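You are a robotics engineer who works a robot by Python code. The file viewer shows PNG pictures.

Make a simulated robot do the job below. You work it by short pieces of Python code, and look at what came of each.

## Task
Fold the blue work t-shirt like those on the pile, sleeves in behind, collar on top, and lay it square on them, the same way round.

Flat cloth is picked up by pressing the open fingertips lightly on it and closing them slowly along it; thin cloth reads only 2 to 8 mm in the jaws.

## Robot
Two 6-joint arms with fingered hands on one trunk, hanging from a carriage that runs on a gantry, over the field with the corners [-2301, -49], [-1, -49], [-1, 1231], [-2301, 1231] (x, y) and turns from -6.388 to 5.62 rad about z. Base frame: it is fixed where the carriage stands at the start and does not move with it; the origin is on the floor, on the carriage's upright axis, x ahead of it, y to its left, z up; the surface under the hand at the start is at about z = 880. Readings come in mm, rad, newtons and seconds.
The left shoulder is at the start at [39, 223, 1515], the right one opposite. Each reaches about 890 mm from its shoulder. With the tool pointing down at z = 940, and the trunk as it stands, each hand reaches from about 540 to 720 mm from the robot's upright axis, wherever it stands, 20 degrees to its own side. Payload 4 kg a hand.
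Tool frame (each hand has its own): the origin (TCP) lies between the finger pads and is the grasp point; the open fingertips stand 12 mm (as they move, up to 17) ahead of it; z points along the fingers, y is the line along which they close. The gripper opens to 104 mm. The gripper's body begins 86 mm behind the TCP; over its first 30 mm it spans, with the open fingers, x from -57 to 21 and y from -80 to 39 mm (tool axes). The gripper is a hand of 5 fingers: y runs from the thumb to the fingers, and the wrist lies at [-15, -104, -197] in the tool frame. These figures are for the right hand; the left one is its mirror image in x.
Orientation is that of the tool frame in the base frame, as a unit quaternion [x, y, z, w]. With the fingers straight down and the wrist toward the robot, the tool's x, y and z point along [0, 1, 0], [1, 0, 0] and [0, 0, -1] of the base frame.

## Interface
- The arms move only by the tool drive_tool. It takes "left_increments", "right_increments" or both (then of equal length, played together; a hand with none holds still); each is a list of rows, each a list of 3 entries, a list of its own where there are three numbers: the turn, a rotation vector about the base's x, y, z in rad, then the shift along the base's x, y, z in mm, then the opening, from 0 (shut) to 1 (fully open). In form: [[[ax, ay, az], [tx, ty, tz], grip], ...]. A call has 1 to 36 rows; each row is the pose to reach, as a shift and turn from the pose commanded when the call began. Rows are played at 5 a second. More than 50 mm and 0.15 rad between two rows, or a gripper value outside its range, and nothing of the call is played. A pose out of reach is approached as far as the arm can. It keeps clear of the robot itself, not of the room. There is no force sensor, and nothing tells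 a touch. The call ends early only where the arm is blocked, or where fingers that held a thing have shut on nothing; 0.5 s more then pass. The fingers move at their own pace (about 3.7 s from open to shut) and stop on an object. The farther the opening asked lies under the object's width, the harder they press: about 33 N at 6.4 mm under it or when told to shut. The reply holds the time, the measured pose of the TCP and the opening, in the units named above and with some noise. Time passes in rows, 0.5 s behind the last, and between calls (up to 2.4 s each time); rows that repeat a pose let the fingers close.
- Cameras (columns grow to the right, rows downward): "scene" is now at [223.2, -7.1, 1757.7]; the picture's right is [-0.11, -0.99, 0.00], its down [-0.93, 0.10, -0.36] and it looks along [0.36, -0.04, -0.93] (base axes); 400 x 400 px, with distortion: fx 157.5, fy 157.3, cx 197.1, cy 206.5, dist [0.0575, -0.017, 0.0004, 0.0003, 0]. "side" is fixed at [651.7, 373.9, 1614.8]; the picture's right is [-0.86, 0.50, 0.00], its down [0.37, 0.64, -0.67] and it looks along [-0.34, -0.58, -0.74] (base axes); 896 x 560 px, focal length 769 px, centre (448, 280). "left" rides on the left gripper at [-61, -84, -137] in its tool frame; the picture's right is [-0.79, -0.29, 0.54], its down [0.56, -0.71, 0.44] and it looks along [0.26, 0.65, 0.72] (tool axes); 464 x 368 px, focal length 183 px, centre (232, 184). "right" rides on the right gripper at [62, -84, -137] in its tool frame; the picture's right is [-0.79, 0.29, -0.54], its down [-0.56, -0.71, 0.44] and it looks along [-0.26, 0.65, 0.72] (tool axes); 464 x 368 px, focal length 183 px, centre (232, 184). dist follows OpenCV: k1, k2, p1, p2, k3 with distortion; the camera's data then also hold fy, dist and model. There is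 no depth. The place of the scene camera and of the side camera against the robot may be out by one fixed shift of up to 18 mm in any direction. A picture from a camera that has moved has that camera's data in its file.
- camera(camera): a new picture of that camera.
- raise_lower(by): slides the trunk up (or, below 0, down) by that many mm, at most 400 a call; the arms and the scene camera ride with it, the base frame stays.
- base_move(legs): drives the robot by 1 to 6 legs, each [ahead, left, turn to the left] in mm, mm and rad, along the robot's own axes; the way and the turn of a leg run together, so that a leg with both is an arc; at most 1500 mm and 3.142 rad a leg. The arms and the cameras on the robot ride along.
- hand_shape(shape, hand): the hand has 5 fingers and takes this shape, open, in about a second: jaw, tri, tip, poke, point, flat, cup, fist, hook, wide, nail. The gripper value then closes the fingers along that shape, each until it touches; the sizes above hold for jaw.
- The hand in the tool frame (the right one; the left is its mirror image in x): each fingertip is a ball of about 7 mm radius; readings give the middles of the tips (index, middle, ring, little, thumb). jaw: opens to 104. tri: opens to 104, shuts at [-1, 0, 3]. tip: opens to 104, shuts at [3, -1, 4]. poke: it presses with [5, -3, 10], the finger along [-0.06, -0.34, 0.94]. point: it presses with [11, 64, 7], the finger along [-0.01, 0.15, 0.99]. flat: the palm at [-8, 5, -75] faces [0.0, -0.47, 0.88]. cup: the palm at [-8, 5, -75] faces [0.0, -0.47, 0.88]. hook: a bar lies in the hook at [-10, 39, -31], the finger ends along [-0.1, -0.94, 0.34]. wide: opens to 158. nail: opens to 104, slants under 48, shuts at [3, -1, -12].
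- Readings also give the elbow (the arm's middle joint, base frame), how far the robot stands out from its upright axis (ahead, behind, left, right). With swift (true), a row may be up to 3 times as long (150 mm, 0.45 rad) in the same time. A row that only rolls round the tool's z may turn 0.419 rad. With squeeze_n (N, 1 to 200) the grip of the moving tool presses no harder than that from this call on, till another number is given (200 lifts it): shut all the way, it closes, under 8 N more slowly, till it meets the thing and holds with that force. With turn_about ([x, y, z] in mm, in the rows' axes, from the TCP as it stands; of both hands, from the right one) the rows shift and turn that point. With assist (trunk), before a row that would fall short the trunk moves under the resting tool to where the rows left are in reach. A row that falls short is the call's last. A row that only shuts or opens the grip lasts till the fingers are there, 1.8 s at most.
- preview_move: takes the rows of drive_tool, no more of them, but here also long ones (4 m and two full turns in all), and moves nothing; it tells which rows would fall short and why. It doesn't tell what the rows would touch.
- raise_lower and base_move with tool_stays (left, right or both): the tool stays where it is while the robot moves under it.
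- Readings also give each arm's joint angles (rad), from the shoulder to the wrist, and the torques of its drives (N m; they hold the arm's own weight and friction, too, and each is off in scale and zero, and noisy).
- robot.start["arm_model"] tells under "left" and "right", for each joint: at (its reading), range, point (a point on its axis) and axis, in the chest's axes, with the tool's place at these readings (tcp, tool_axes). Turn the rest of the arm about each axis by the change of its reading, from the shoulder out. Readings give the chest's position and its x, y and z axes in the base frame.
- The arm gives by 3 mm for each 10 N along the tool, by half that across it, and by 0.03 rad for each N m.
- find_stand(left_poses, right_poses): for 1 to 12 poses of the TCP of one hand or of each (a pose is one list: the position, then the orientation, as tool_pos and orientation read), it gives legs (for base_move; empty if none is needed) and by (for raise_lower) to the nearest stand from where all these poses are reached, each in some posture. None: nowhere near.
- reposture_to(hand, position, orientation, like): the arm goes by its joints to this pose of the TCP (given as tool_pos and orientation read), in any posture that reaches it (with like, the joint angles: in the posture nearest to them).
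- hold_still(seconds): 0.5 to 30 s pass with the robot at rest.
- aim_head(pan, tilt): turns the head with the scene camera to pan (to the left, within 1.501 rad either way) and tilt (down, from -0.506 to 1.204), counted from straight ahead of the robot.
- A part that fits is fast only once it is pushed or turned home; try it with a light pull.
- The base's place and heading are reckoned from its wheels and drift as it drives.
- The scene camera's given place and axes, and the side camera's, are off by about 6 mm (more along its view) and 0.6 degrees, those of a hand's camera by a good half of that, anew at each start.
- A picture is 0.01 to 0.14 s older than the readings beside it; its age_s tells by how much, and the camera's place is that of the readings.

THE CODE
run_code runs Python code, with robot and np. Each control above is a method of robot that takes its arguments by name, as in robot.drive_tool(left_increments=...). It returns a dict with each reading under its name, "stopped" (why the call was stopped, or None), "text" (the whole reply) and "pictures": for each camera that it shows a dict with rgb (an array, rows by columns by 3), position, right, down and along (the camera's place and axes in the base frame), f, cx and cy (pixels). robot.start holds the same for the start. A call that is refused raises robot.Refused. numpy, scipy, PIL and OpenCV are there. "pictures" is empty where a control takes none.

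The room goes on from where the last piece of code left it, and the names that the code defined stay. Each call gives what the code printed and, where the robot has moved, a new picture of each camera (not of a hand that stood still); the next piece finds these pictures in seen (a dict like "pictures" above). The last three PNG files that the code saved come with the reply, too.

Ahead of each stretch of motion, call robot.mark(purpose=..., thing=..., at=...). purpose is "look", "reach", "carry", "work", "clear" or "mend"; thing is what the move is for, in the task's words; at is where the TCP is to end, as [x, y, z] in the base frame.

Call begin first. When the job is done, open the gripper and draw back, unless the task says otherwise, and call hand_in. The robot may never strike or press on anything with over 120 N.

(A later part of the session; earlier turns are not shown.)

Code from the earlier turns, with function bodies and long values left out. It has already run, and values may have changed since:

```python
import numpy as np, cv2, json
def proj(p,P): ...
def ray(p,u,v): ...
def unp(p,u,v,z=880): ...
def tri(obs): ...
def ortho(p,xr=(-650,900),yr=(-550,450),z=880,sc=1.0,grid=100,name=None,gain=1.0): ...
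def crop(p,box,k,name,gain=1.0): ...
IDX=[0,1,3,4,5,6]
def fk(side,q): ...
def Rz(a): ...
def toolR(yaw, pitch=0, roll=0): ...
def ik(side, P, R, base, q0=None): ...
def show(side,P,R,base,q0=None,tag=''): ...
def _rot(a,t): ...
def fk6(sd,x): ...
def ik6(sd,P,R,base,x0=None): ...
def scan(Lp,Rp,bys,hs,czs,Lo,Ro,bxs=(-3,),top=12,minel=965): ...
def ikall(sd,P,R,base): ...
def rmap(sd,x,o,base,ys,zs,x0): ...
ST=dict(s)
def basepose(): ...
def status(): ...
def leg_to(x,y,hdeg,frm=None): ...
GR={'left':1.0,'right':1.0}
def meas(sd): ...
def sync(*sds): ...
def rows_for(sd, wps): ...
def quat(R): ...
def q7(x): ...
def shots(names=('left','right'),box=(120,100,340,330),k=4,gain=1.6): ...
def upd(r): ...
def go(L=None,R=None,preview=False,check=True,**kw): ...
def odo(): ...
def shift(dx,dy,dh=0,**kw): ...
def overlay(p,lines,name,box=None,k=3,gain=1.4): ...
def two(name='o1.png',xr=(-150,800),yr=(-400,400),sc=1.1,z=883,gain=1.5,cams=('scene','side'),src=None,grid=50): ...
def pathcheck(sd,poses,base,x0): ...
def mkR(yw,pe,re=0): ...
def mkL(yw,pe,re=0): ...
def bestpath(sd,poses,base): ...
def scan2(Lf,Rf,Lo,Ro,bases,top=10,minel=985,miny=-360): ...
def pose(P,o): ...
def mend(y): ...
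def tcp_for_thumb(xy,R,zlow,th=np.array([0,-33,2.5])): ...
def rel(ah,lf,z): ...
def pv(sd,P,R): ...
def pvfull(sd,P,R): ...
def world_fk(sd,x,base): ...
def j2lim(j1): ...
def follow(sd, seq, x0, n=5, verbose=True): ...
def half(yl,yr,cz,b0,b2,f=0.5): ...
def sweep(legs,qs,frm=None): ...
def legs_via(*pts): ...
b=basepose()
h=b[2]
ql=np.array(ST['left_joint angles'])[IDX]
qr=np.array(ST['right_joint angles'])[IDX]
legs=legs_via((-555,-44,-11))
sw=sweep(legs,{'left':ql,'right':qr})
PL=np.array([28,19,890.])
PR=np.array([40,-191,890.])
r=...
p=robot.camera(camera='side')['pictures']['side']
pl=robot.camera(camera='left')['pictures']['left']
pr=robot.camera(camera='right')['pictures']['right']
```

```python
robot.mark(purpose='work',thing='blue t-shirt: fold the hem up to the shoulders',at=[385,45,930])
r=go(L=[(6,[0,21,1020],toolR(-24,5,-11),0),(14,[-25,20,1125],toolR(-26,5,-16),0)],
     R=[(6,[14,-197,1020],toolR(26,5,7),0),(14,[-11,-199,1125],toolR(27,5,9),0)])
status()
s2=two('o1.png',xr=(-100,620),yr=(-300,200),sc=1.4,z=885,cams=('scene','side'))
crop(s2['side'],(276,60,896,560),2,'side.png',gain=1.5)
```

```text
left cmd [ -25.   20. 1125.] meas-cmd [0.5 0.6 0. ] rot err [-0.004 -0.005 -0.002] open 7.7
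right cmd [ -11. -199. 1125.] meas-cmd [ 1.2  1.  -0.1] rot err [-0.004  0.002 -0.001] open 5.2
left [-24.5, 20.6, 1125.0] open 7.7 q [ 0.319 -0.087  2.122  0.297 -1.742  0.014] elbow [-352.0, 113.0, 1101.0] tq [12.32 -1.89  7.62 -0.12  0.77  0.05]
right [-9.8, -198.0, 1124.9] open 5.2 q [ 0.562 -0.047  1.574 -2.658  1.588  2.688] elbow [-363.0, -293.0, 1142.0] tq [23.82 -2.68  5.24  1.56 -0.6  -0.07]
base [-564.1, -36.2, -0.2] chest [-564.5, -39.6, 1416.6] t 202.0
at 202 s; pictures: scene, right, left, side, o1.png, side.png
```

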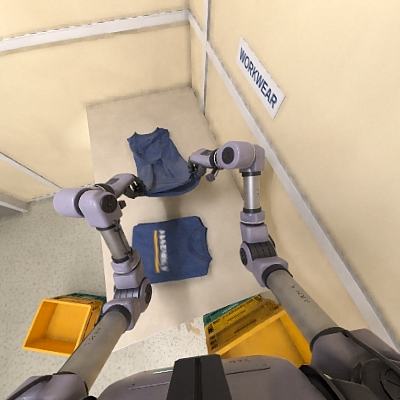

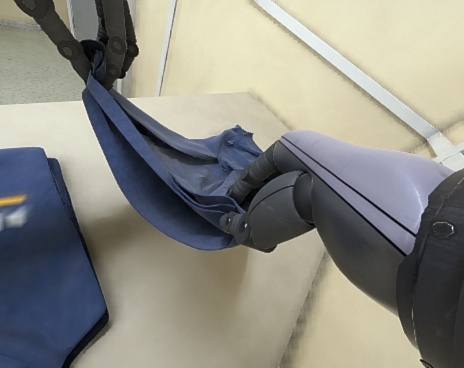

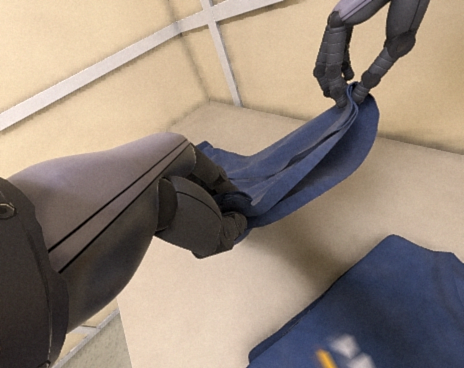

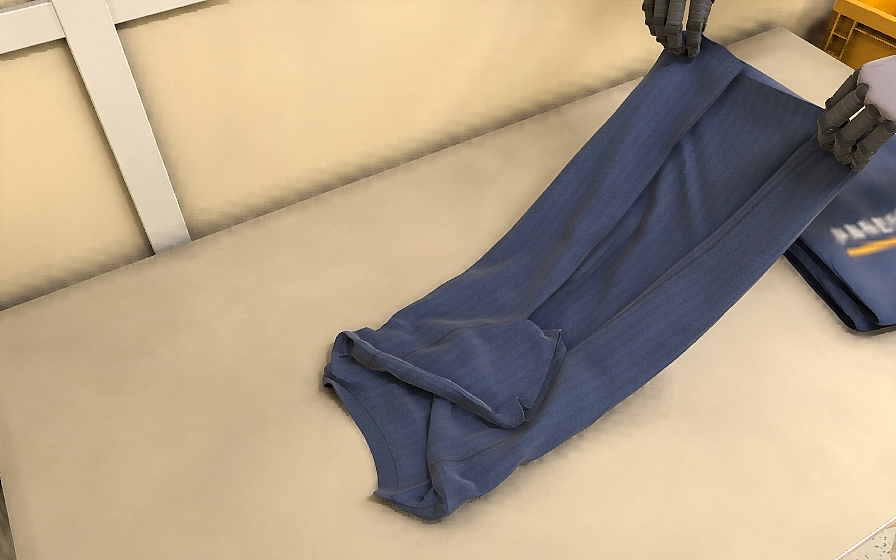

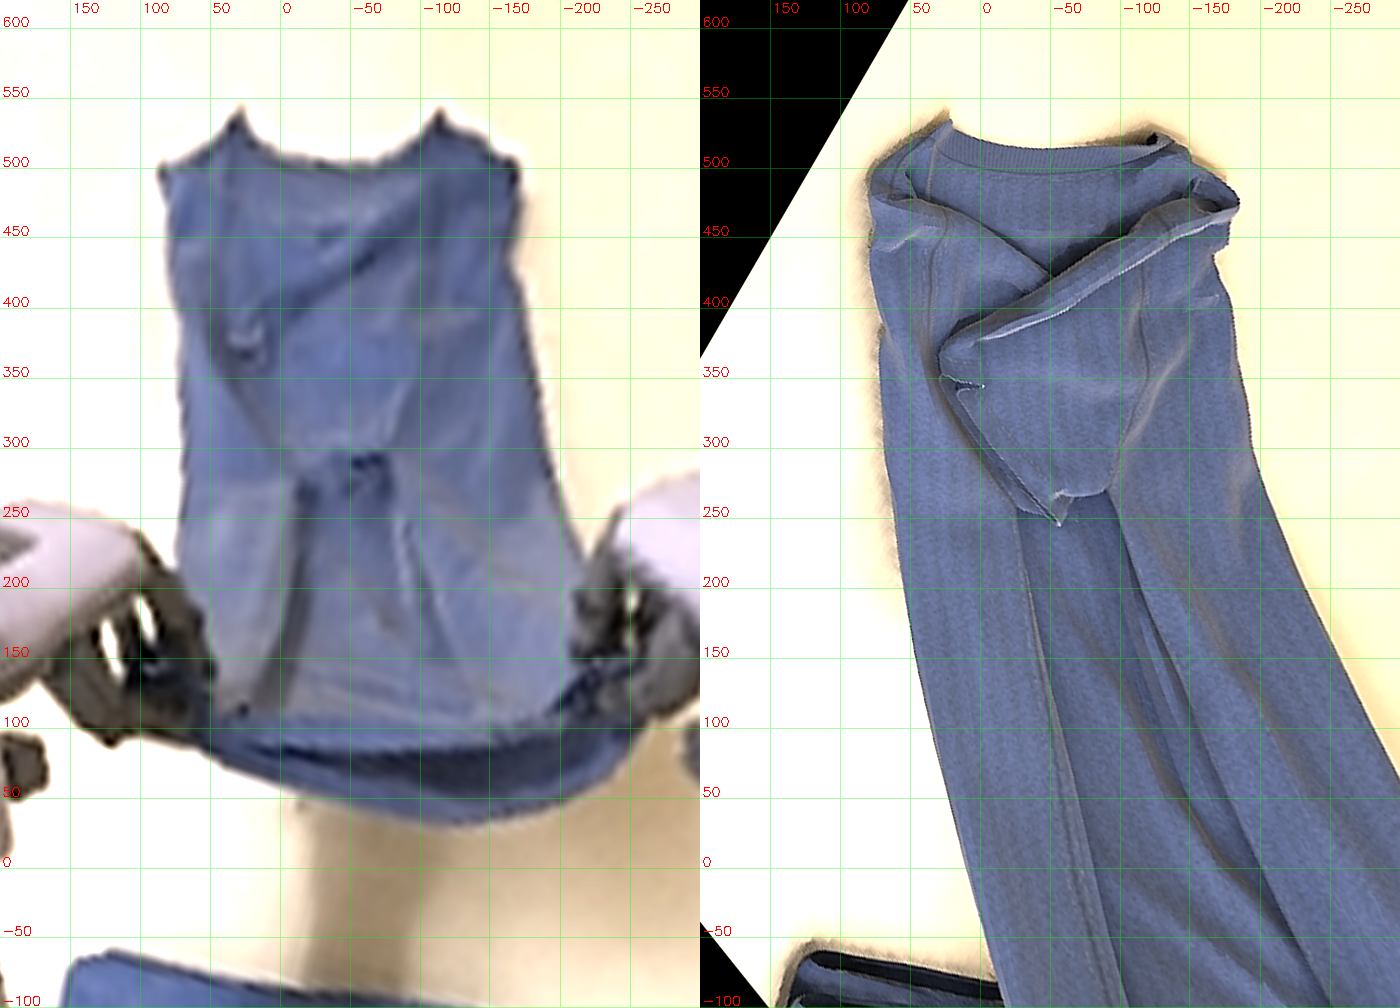

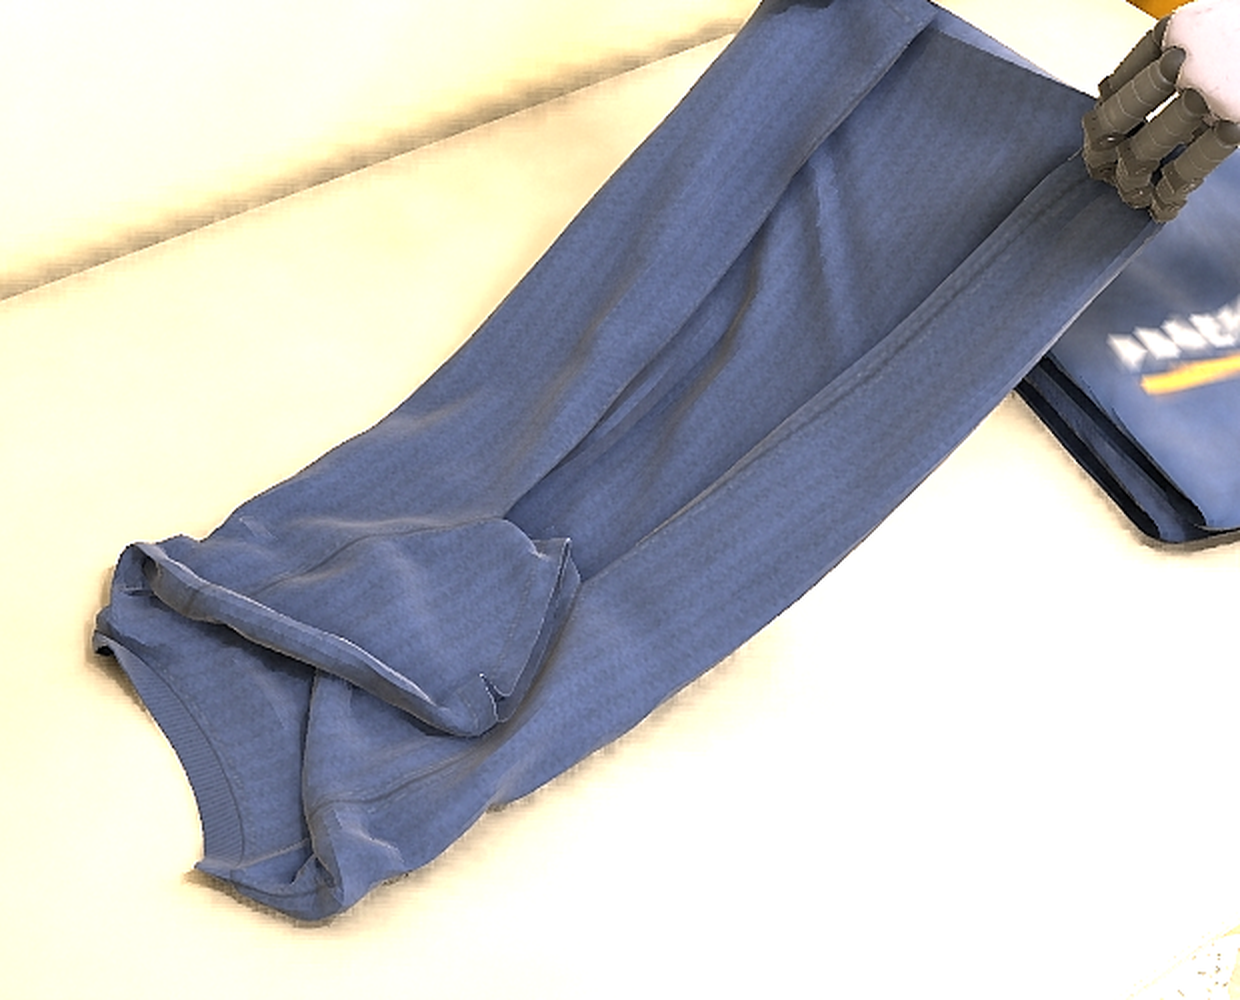

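```python
ql=np.array(ST['left_joint angles'])[IDX];qr=np.array(ST['right_joint angles'])[IDX]
b0=basepose();print(b0)
for fw,cz in ((410,1416.7),):
    b1=(b0[0]+fw,b0[1]+25,b0[2],cz)
    follow('left',[([-25,20,1125],(-26,5,-16),b0),([-45,22,1085],(-26,5,-16),b0),([365,47,1085],(-26,5,-16),b1),([425,57,1010],(-23,0,-10),b1),([462,62,932],(-21,-5,-6),b1),([520,64,925],(-21,10,-5),b1)],ql)
    follow('right',[([-11,-199,1125],(27,5,9),b0),([-30,-196,1085],(27,5,9),b0),([380,-171,1085],(27,5,9),b1),([441,-159,1010],(27,0,9),b1),([479,-152,932],(27,-3,7),b1),([537,-150,925],(27,15,5),b1)],qr)
shots(box=(60,20,400,300),k=3,gain=1.8)
```

```text
(np.float64(-564.5), np.float64(-39.6), -11.459155902616466, np.float64(1416.6))
  l [-25, 20, 1125] (-26, 5, -16) m 0.19 [ 0.33 -0.1   2.12  0.29 -1.75  0.01] elb [-352.  109. 1102.] miny 94 minz 1102
  l [-45, 22, 1085] (-26, 5, -16) m 0.16 [ 0.21 -0.11  2.13  0.28 -1.66 -0.04] elb [-391.  113. 1088.] miny 97 minz 1088
  l [365, 47, 1085] (-26, 5, -16) m 0.16 [ 0.21 -0.11  2.13  0.28 -1.66 -0.04] elb [  19.  138. 1088.] miny 122 minz 1088
  l [425, 57, 1010] (-23, 0, -10) m 0.17 [ 0.29 -0.09  1.77  0.17 -1.45 -0.11] elb [  48.  139. 1097.] miny 118 minz 1097
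  l [462, 62, 932] (-21, -5, -6) m 0.21 [ 0.39 -0.09  1.39  0.1  -1.24 -0.13] elb [  78.  136. 1111.] miny 111 minz 1088
  l [520, 64, 925] (-21, 10, -5) m 0.28 [ 0.4  -0.04  1.27  0.18 -0.87 -0.19] elb [  86.  149. 1112.] miny 123 minz 1061
  r [-11, -199, 1125] (27, 5, 9) m 0.22 [ 0.56 -0.03  1.58 -2.64  1.59  2.69] elb [-364. -296. 1140.] miny -314 minz 1140
  r [-30, -196, 1085] (27, 5, 9) m 0.22 [ 0.45 -0.03  1.62 -2.64  1.52  2.65] elb [-395. -290. 1120.] miny -309 minz 1119
  r [380, -171, 1085] (27, 5, 9) m 0.22 [ 0.45 -0.03  1.62 -2.64  1.52  2.65] elb [  15. -265. 1120.] miny -284 minz 1119
  r [441, -159, 1010] (27, 0, 9) m 0.14 [ 0.59 -0.09  1.15 -2.72  1.3   2.53] elb [  59. -254. 1150.] miny -268 minz 1136
  r [479, -152, 932] (27, -3, 7) m 0.12 [ 0.79 -0.11  0.56 -2.72  0.95  2.39] elb [ 107. -256. 1198.] miny -262 minz 1085
  r [537, -150, 925] (27, 15, 5) m -1.11 [ 1.   -0.15  0.03 -1.81  0.43  1.47] elb [ 147. -252. 1259.] miny -252 minz 1102
at 203 s; pictures: none, as the robot has not moved
```

```python
r=go(L=[(4,[-47,20,1066],toolR(-26,5,-16),0)],R=[(4,[-32,-196,1066],toolR(27,5,9),0)])
if r:
    r=shift(445,32,0);status()
    s2=two('o1.png',xr=(0,620),yr=(-300,200),sc=1.4,z=885,cams=('scene','side'))
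    crop(s2['side'],(250,100,800,560),2,'side.png',gain=1.5)
```

```text
left cmd [ -47.   20. 1066.] meas-cmd [0.7 0.4 0.6] rot err [-0.004 -0.005 -0.002] open 7.7
right cmd [ -32. -196. 1066.] meas-cmd [ 1.9  1.1 -0.3] rot err [-0.004  0.002 -0.001] open 5.2
left [399.3, 50.7, 1066.5] open 7.4 q [ 0.166 -0.108  2.114  0.281 -1.593 -0.056] elbow [42.0, 146.0, 1084.0] tq [10.69 -3.29  8.47 -0.26  0.78 -0.03]
right [415.9, -165.2, 1066.4] open 5.2 q [ 0.424 -0.042  1.59  -2.649  1.48   2.625] elbow [44.0, -257.0, 1116.0] tq [21.41 -2.13  5.25  1.64 -0.57 -0.13]
base [-120.8, -12.8, -0.201] chest [-118.5, -10.9, 1416.7] t 206.8
at 207 s; pictures: scene, right, left, side, o1.png, side.png
```

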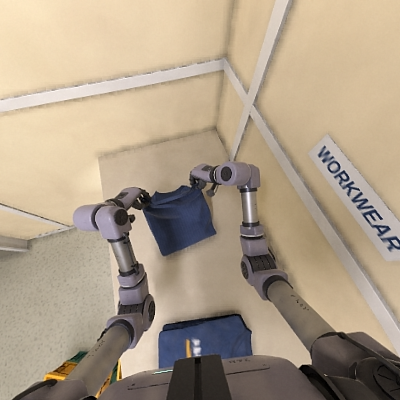

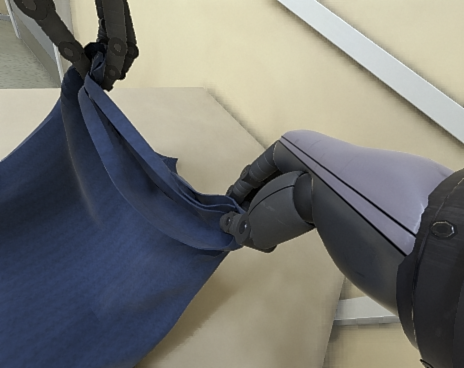

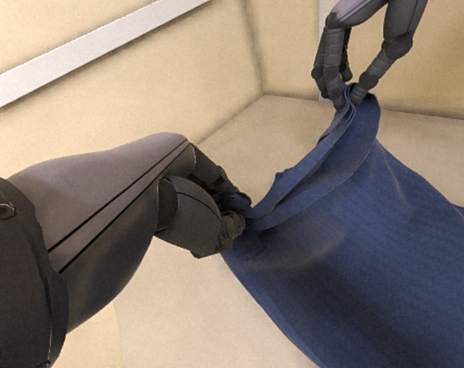

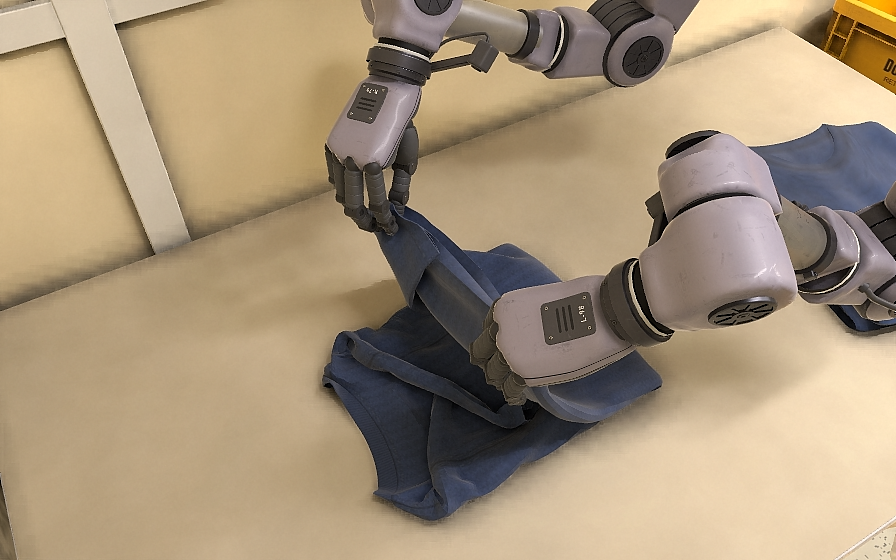

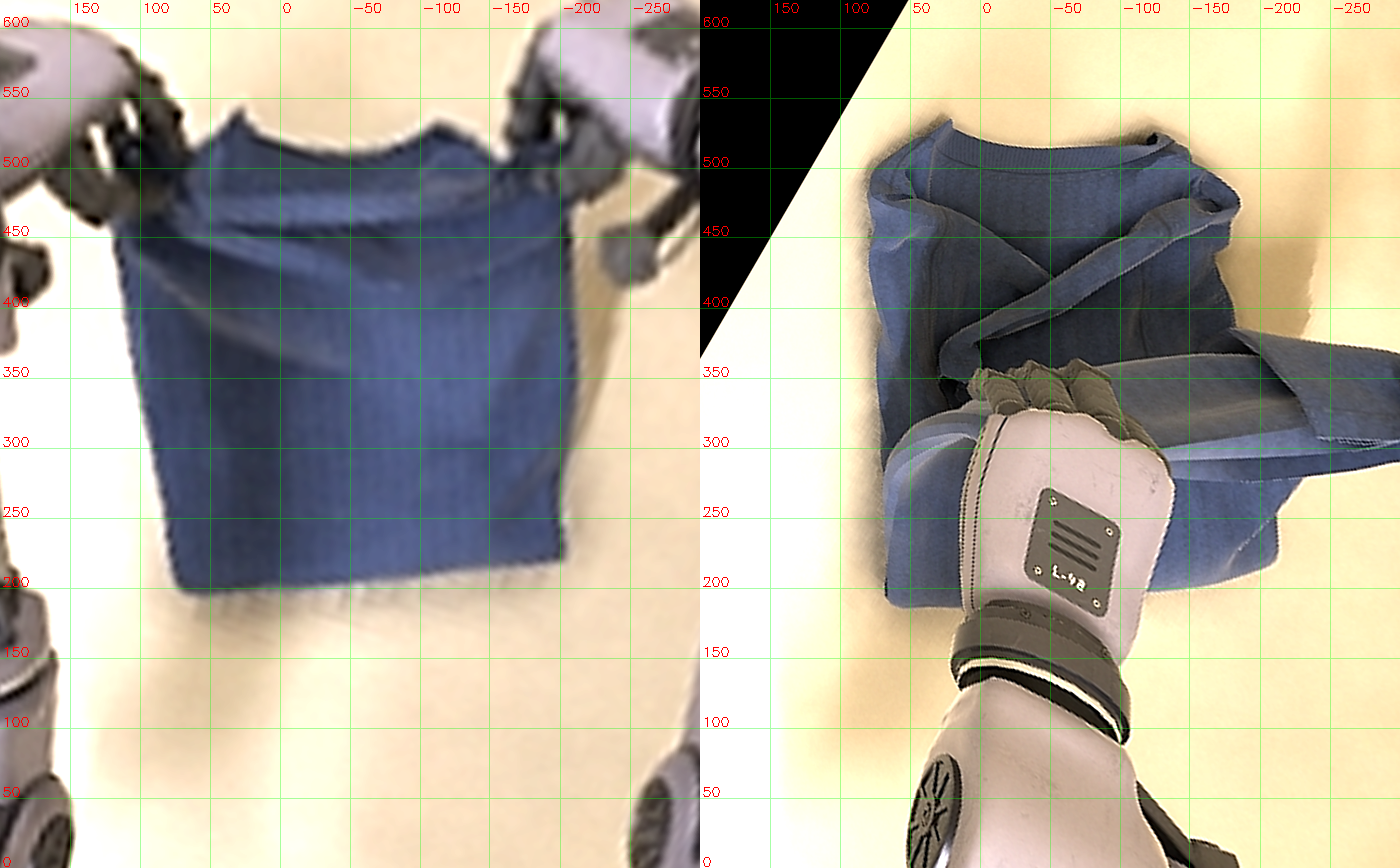

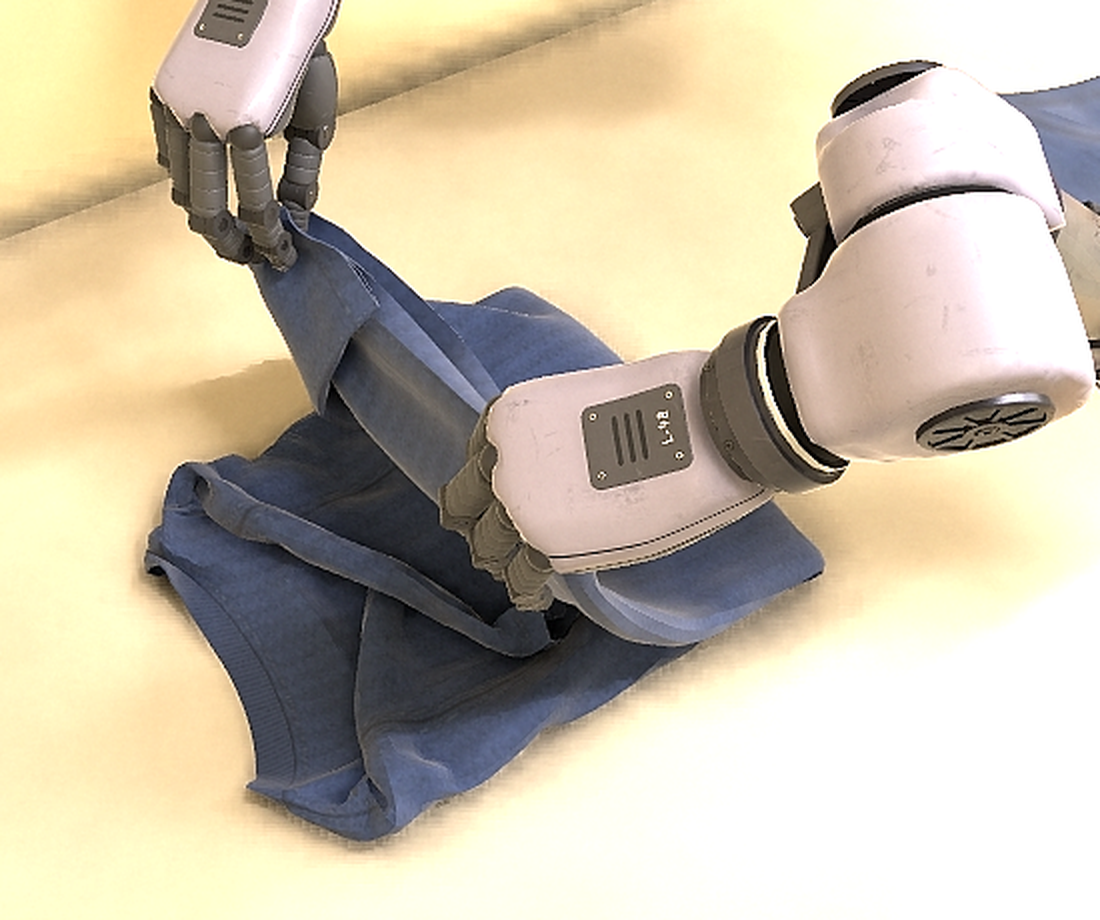

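```python
r=go(L=[(4,[437,56,1008],toolR(-23,0,-10),0),(9,[466,60,936],toolR(-21,-6,-6),0)],
     R=[(4,[452,-158,1008],toolR(27,0,9),0),(9,[480,-152,936],toolR(27,-4,7),0)])
status()
s2=two('o1.png',xr=(100,620),yr=(-300,200),sc=1.4,z=895,cams=('scene','side'))
s3=two('o2.png',xr=(250,600),yr=(-260,160),sc=1.9,z=905,cams=('left','right'),gain=1.7)
crop(s2['side'],(250,160,750,560),2,'side.png',gain=1.5)
```

```text
left cmd [466.  60. 936.] meas-cmd [ 0.3 -0.3  0.5] rot err [-0.001 -0.    -0.004] open 3.6
right cmd [ 480. -152.  936.] meas-cmd [ 0.1 -0.4 -0.3] rot err [ 0.    -0.003  0.001] open 4.0
left [466.3, 59.7, 936.5] open 3.6 q [ 0.309 -0.124  1.522  0.058 -1.309 -0.133] elbow [87.0, 131.0, 1101.0] tq [13.39 -3.77  9.21 -0.8   0.66 -0.04]
right [480.1, -152.4, 935.7] open 4.0 q [ 0.627 -0.106  0.881 -2.772  1.115  2.45 ] elbow [104.0, -246.0, 1157.0] tq [24.55 -4.12  6.3   1.61 -0.31 -0.05]
base [-120.4, -12.7, -0.201] chest [-118.2, -10.9, 1416.7] t 209.5
at 210 s; pictures: scene, right, left, side, o1.png, o2.png, side.png
```

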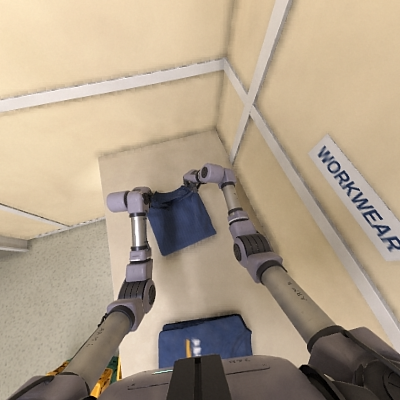

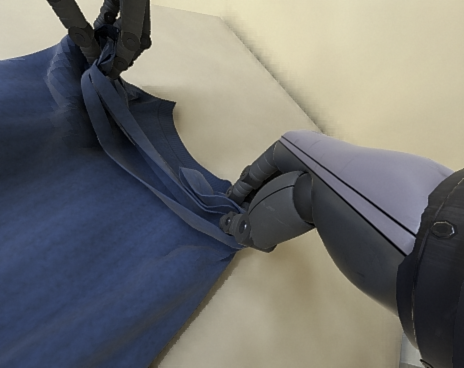

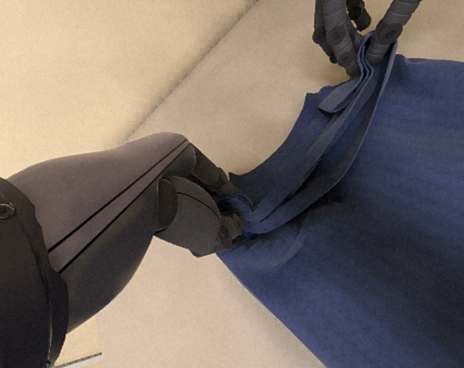

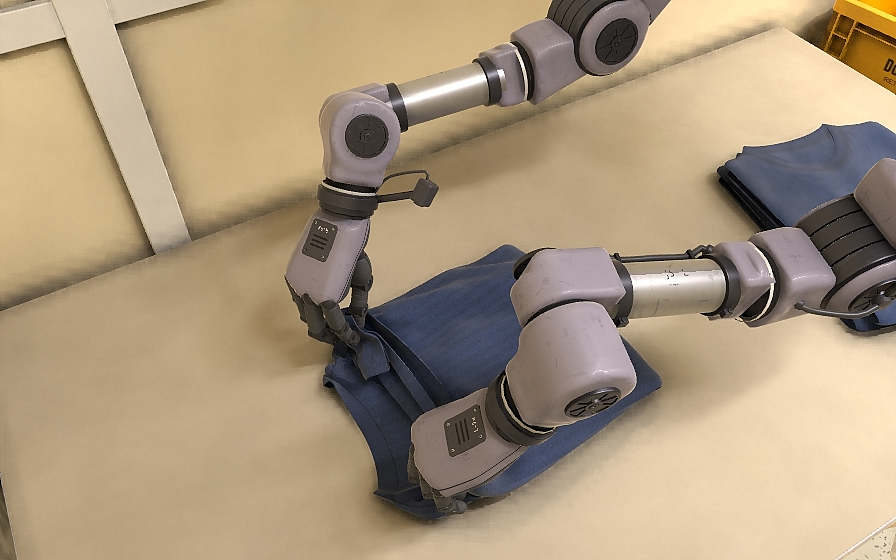

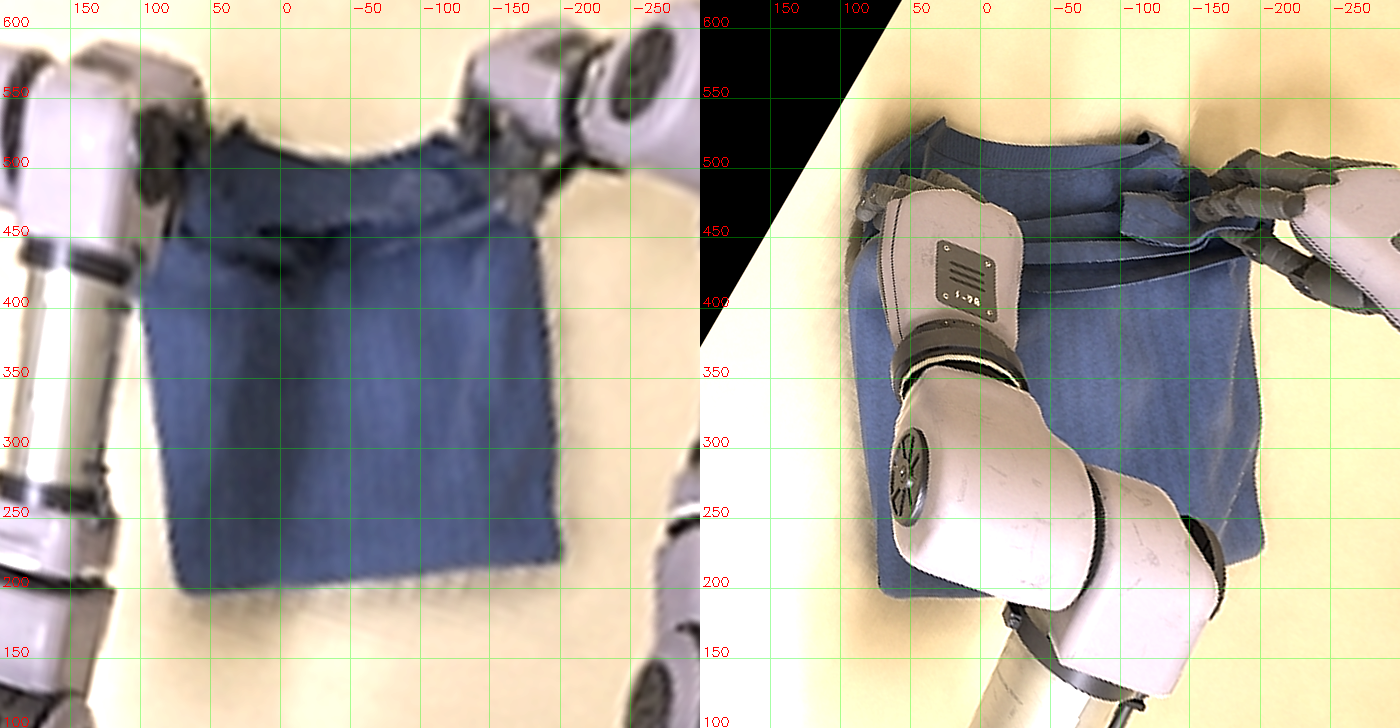

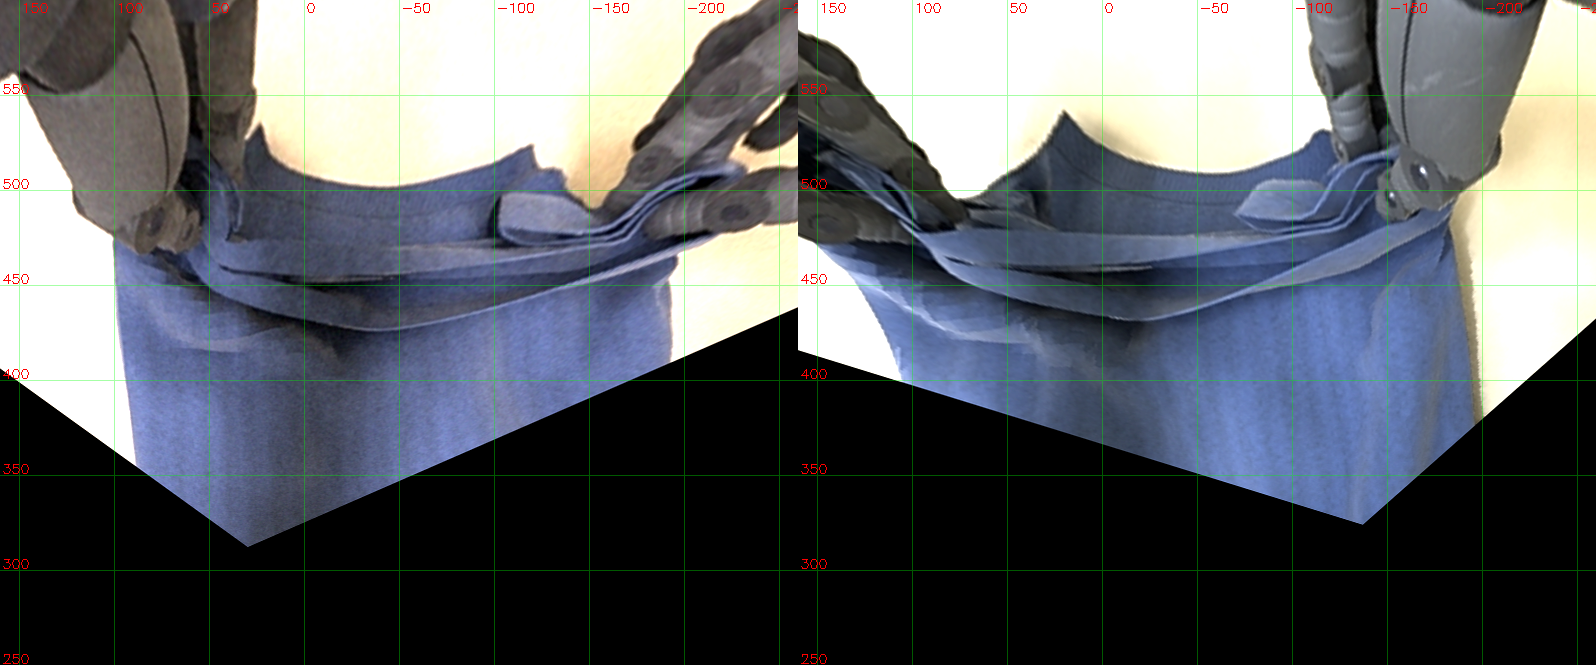

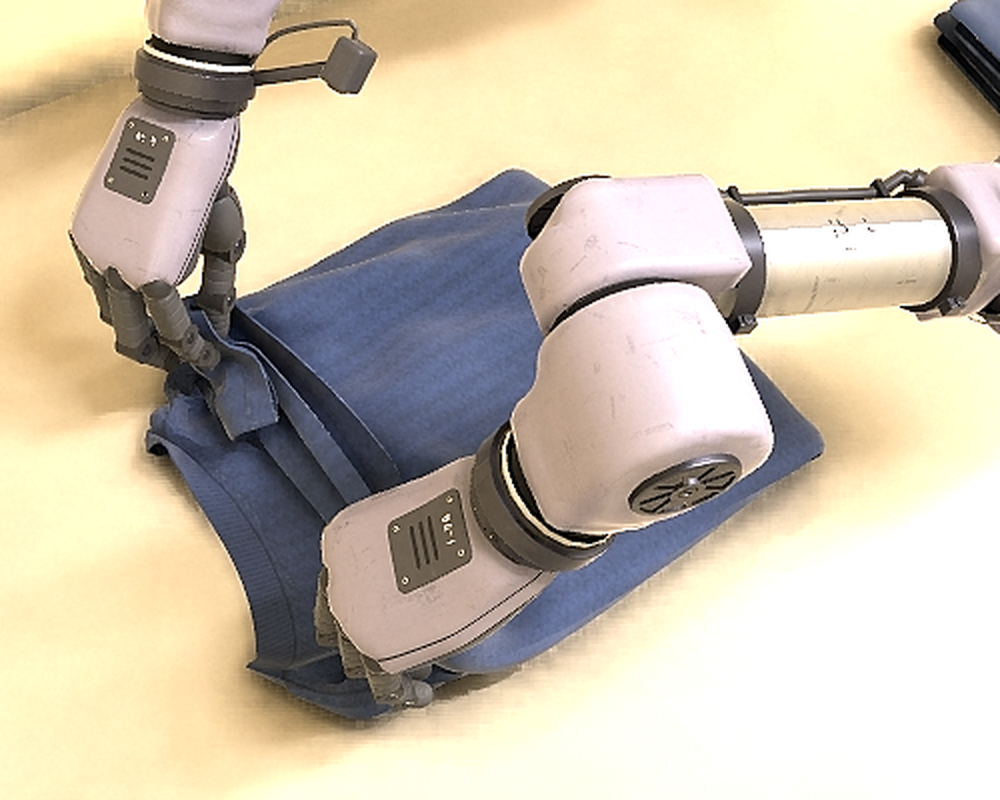

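```python
L=[(2,[467,59,927],toolR(-21,-5,-5),0),(9,[492,49,924],toolR(-21,4,-4),0.4),(15,[537,32,924],toolR(-20,10,-4),0.42),(20,[540,40,985],toolR(-20,10,-6),0.42)]
R=[(2,[479,-150,927],toolR(27,-3,6),0),(9,[503,-139,924],toolR(27,5,5),0.4),(15,[546,-121,924],toolR(27,12,4),0.42),(20,[540,-135,985],toolR(30,10,5),0.42)]
robot.mark(purpose='clear',thing='hem of the blue t-shirt',at=[540,40,985])
r=go(L=L,R=R)
status()
s2=two('o1.png',xr=(100,620),yr=(-300,200),sc=1.4,z=895,cams=('scene','side'))
s3=two('o2.png',xr=(300,600),yr=(-260,160),sc=1.9,z=905,cams=('left','right'),gain=1.7)
crop(s2['side'],(250,160,750,560),2,'side.png',gain=1.5)
```

```text
left cmd [540.  40. 985.] meas-cmd [ 0.3  0.1 -0.1] rot err [ 0.002 -0.003  0.002] open 42.5
right cmd [ 540. -135.  985.] meas-cmd [ 0.3 -0.4 -0.3] rot err [ 0.001 -0.001  0.004] open 42.5
left [540.3, 40.1, 984.9] open 42.5 q [ 0.38  -0.126  1.477  0.07  -1.054 -0.112] elbow [109.0, 126.0, 1111.0] tq [15.31 -3.62  9.29 -0.64  0.92 -0.01]
right [540.3, -135.4, 984.7] open 42.5 q [ 0.707 -0.119  0.777 -2.574  0.922  2.283] elbow [124.0, -247.0, 1176.0] tq [27.08 -3.6   5.76  1.81 -0.52 -0.11]
base [-120.4, -12.7, -0.201] chest [-118.2, -10.9, 1416.6] t 214.6
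at 215 s; pictures: scene, right, left, side, o1.png, o2.png, side.png
```

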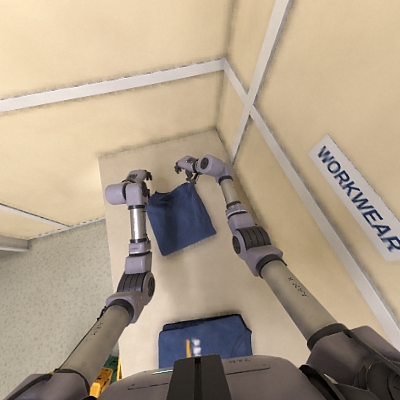

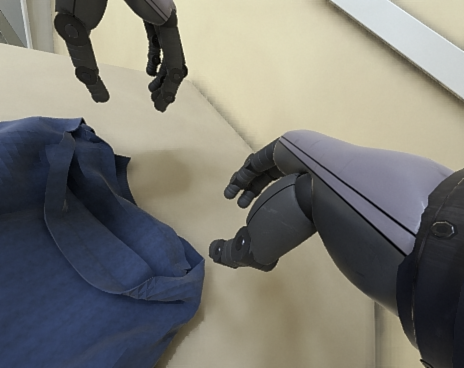

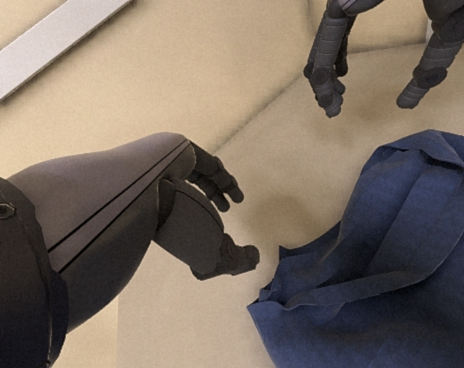

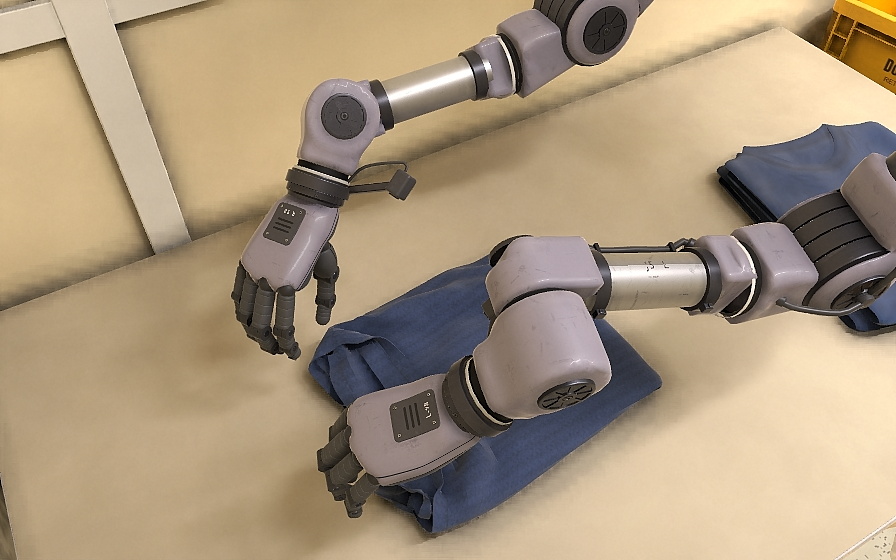

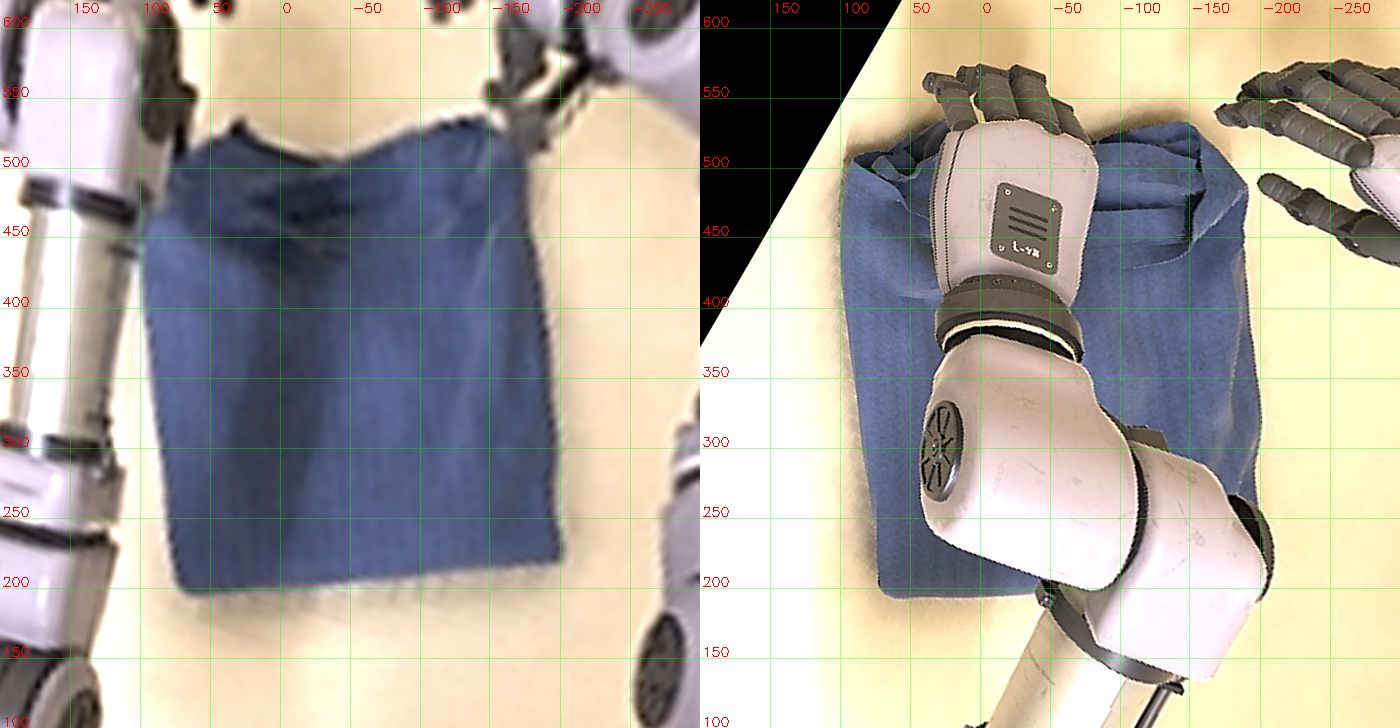

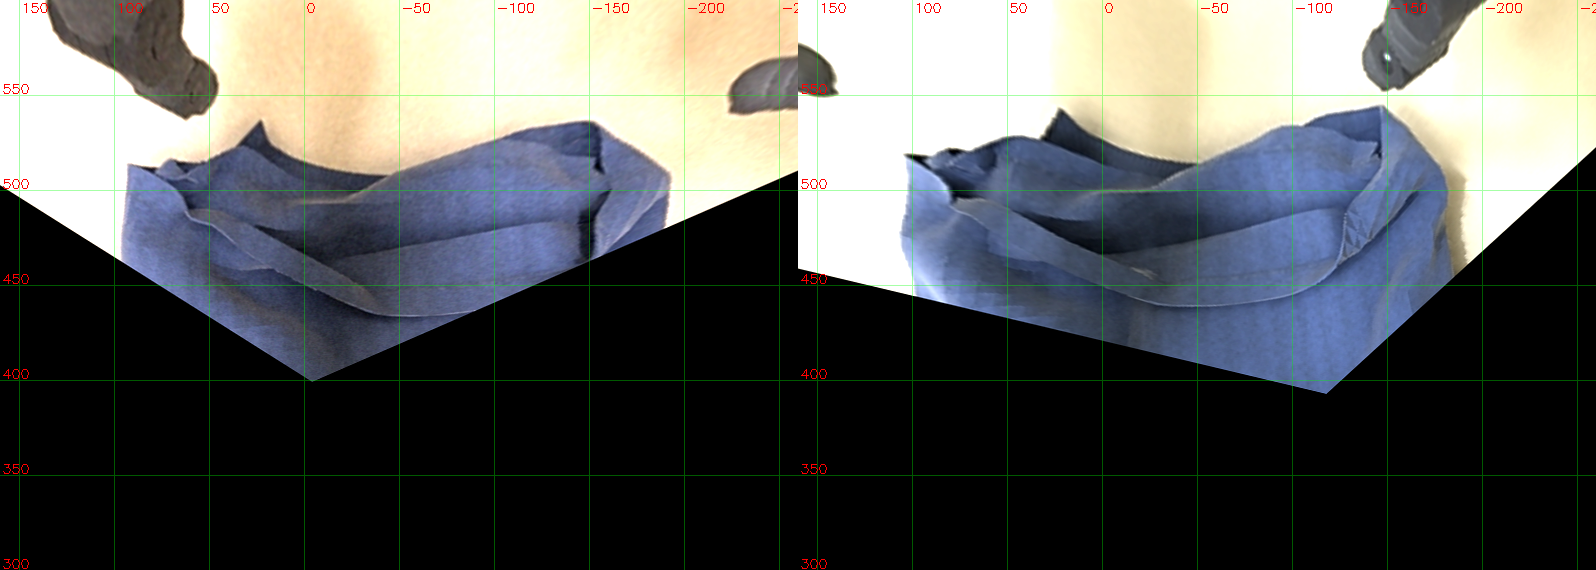

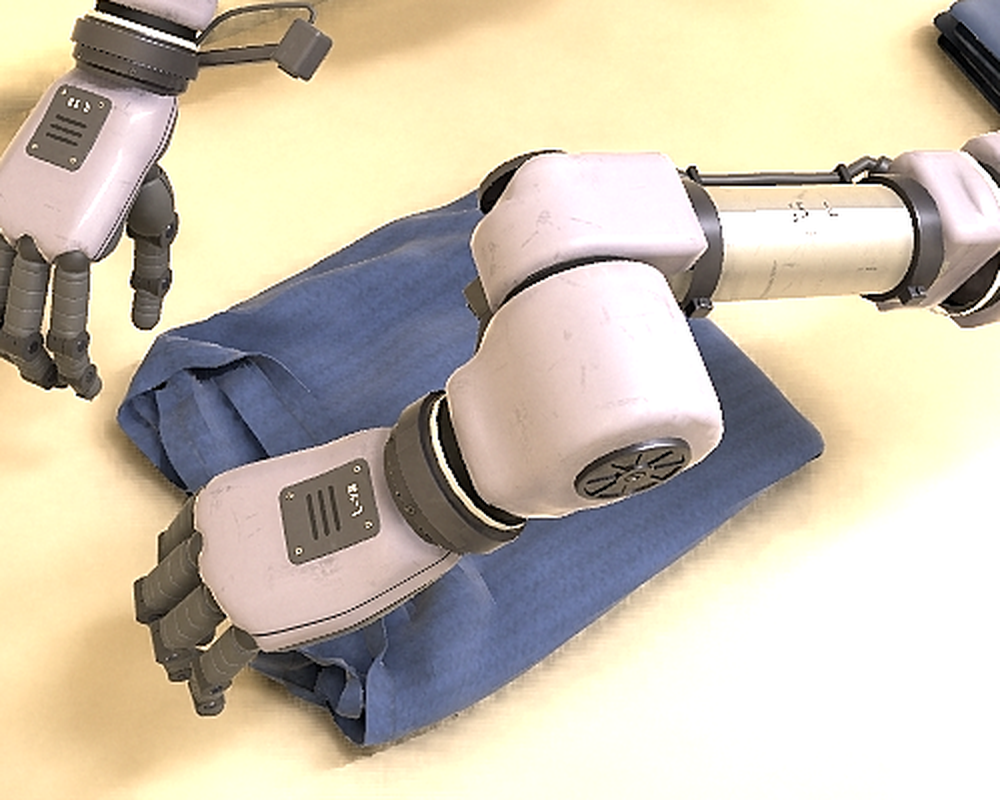

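```python
ql=np.array(ST['left_joint angles'])[IDX];qr=np.array(ST['right_joint angles'])[IDX]
POKE={'left':np.array([-5,-3,10.]),'right':np.array([5,-3,10.])}
def rotp(p,P,deg):
    a=np.radians(deg);d=np.array(p,float)-P
    return P+np.array([d[0]*np.cos(a)-d[1]*np.sin(a),d[0]*np.sin(a)+d[1]*np.cos(a)])
def marg(sd,P,o,bs,x0):
    x,n,m,W=ik6(sd,P,toolR(*o),bs,x0);return min(m,2*(x[1]-j2lim(x[0]))),x,W
pole=np.array([272,-92.]);cL=np.array([450,50.]);cR=np.array([255,-160.])
for bs in ((-270,-45,-11.5,1416.7),(-310,-45,-11.5,1416.7),(-290,-45,-16,1416.7)):
    print(bs)
    for deg in (0,28,55,83,110):
        out=[]
        for sd,c,q0,ys in (('left',cL,ql,(-70,-55,-40,-25)),('right',cR,qr,(20,35,50))):
            p=rotp(c,pole,deg);best=[]
            for y in ys:
                for pt in (0,15,30):
                    for ro in ((0,-12) if sd=='left' else (0,12)):
                        P=np.r_[p,890]-toolR(y,pt,ro)@POKE[sd]
                        m,x,W=marg(sd,P,(y,pt,ro),bs,q0);best.append((round(m,2),y,pt,ro))
            best.sort(reverse=True);out.append((p.round(),best[:2]))
        print(deg,[(tuple(int(v) for v in p),[tuple(float(v) for v in b) for b in bb]) for p,bb in out])
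```

```text
(-270, -45, -11.5, 1416.7)
0 [((450, 50), [(0.54, -40.0, 30.0, 0.0), (0.5, -40.0, 15.0, 0.0)]), ((255, -160), [(0.38, 50.0, 30.0, 12.0), (0.37, 50.0, 15.0, 12.0)])]
28 [((362, 117), [(0.78, -55.0, 30.0, 0.0), (0.72, -55.0, 15.0, -12.0)]), ((289, -160), [(0.34, 50.0, 30.0, 0.0), (0.33, 50.0, 15.0, 12.0)])]
55 [((258, 135), [(0.89, -70.0, 30.0, 0.0), (0.83, -55.0, 15.0, -12.0)]), ((318, -145), [(0.3, 50.0, 15.0, 0.0), (0.3, 35.0, 15.0, 12.0)])]
83 [((153, 102), [(0.83, -70.0, 30.0, -12.0), (0.72, -70.0, 30.0, 0.0)]), ((337, -117), [(0.25, 35.0, 15.0, 12.0), (0.21, 50.0, 15.0, 0.0)])]
110 [((78, 27), [(0.58, -70.0, 30.0, -12.0), (0.5, -70.0, 30.0, 0.0)]), ((342, -85), [(0.19, 35.0, 15.0, 12.0), (0.13, 50.0, 15.0, 0.0)])]
(-310, -45, -11.5, 1416.7)
0 [((450, 50), [(0.35, -25.0, 30.0, -12.0), (0.32, -25.0, 15.0, 0.0)]), ((255, -160), [(0.35, 50.0, 30.0, 0.0), (0.33, 50.0, 15.0, 0.0)])]
28 [((362, 117), [(0.68, -40.0, 30.0, -12.0), (0.68, -40.0, 15.0, -12.0)]), ((289, -160), [(0.32, 35.0, 15.0, 12.0), (0.31, 35.0, 30.0, 12.0)])]
55 [((258, 135), [(0.88, -55.0, 30.0, -12.0), (0.82, -70.0, 30.0, 0.0)]), ((318, -145), [(0.26, 35.0, 15.0, 0.0), (0.26, 20.0, 15.0, 12.0)])]
83 [((153, 102), [(0.87, -70.0, 30.0, -12.0), (0.84, -70.0, 30.0, 0.0)]), ((337, -117), [(0.14, 20.0, 15.0, 12.0), (0.13, 20.0, 15.0, 0.0)])]
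110 [((78, 27), [(0.67, -70.0, 30.0, -12.0), (0.59, -70.0, 30.0, 0.0)]), ((342, -85), [(0.06, 20.0, 15.0, 0.0), (0.02, 20.0, 15.0, 12.0)])]
(-290, -45, -16, 1416.7)
0 [((450, 50), [(0.57, -25.0, 15.0, -12.0), (0.55, -40.0, 15.0, 0.0)]), ((255, -160), [(0.29, 50.0, 15.0, 12.0), (0.24, 50.0, 30.0, 12.0)])]
28 [((362, 117), [(0.79, -40.0, 15.0, -12.0), (0.79, -55.0, 30.0, 0.0)]), ((289, -160), [(0.26, 50.0, 15.0, 0.0), (0.26, 35.0, 15.0, 12.0)])]
55 [((258, 135), [(0.95, -70.0, 30.0, 0.0), (0.93, -55.0, 15.0, -12.0)]), ((318, -145), [(0.15, 35.0, 15.0, 0.0), (0.14, 20.0, 0.0, 12.0)])]
83 [((153, 102), [(0.85, -70.0, 30.0, -12.0), (0.74, -70.0, 30.0, 0.0)]), ((337, -117), [(0.11, 35.0, 15.0, 0.0), (0.11, 20.0, 15.0, 12.0)])]
110 [((78, 27), [(0.59, -70.0, 30.0, -12.0), (0.51, -70.0, 30.0, 0.0)]), ((342, -85), [(0.04, 20.0, 15.0, 12.0), (-0.02, 35.0, 30.0, 0.0)])]
at 215 s; pictures: none, as the robot has not moved
```

```python
robot.mark(purpose='reach',thing='two opposite corners of the folded t-shirt, to turn it',at=[450,50,900])
r=shift(-150,-30,0);status()
s2=two('o1.png',xr=(100,620),yr=(-300,200),sc=1.4,z=895,cams=('scene','side'))
s3=two('o2.png',xr=(150,600),yr=(-260,160),sc=1.9,z=905,cams=('left','right'),gain=1.7)
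try:
    r=upd(robot.hand_shape(shape='poke',hand='both'))
except robot.Refused as e:
    print('refused',e)
    r=upd(robot.hand_shape(shape='poke',hand='left'));r=upd(robot.hand_shape(shape='poke',hand='right'))
sync(); status(); print(GR,ST['left_fingertips'],ST['right_fingertips'],ST['left_shape'],ST['right_shape'])
```

```text
left [389.9, 8.7, 984.5] open 42.5 q [ 0.38  -0.126  1.477  0.07  -1.054 -0.113] elbow [-41.0, 95.0, 1111.0] tq [14.77 -3.57  9.36 -0.7   0.85 -0.01]
right [389.5, -166.6, 984.7] open 42.5 q [ 0.705 -0.119  0.78  -2.576  0.923  2.283] elbow [-26.0, -277.0, 1176.0] tq [25.97 -3.86  6.31  1.73 -0.46 -0.08]
base [-270.1, -44.3, -0.201] chest [-268.4, -41.5, 1416.6] t 216.3
refused no such shape or hand
left [389.6, 8.6, 984.6] open 0.0 q [ 0.38  -0.126  1.477  0.07  -1.054 -0.113] elbow [-41.0, 95.0, 1111.0] tq [15.33 -3.08  8.96 -0.7   0.82  0.02]
right [389.2, -166.8, 984.9] open 0.0 q [ 0.705 -0.119  0.782 -2.576  0.923  2.285] elbow [-27.0, -277.0, 1176.0] tq [26.36 -3.07  5.89  1.72 -0.4  -0.14]
base [-267.4, -38.3, -0.203] chest [-268.8, -41.6, 1416.7] t 219.5
{'left': 0.42, 'right': 0.42} [[-4.8, -1.5, 3.0], [9.5, -2.7, -46.7], [26.5, -7.3, -55.0], [42.3, -10.0, -62.2], [-6.3, -2.4, -41.4]] [[5.8, 5.9, 4.9], [-10.2, -4.6, -42.0], [-26.4, -7.7, -49.0], [-41.5, -8.7, -54.9], [10.1, 0.1, -38.1]] poke poke
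at 220 s; pictures: scene, right, left, side, o1.png, o2.png
```

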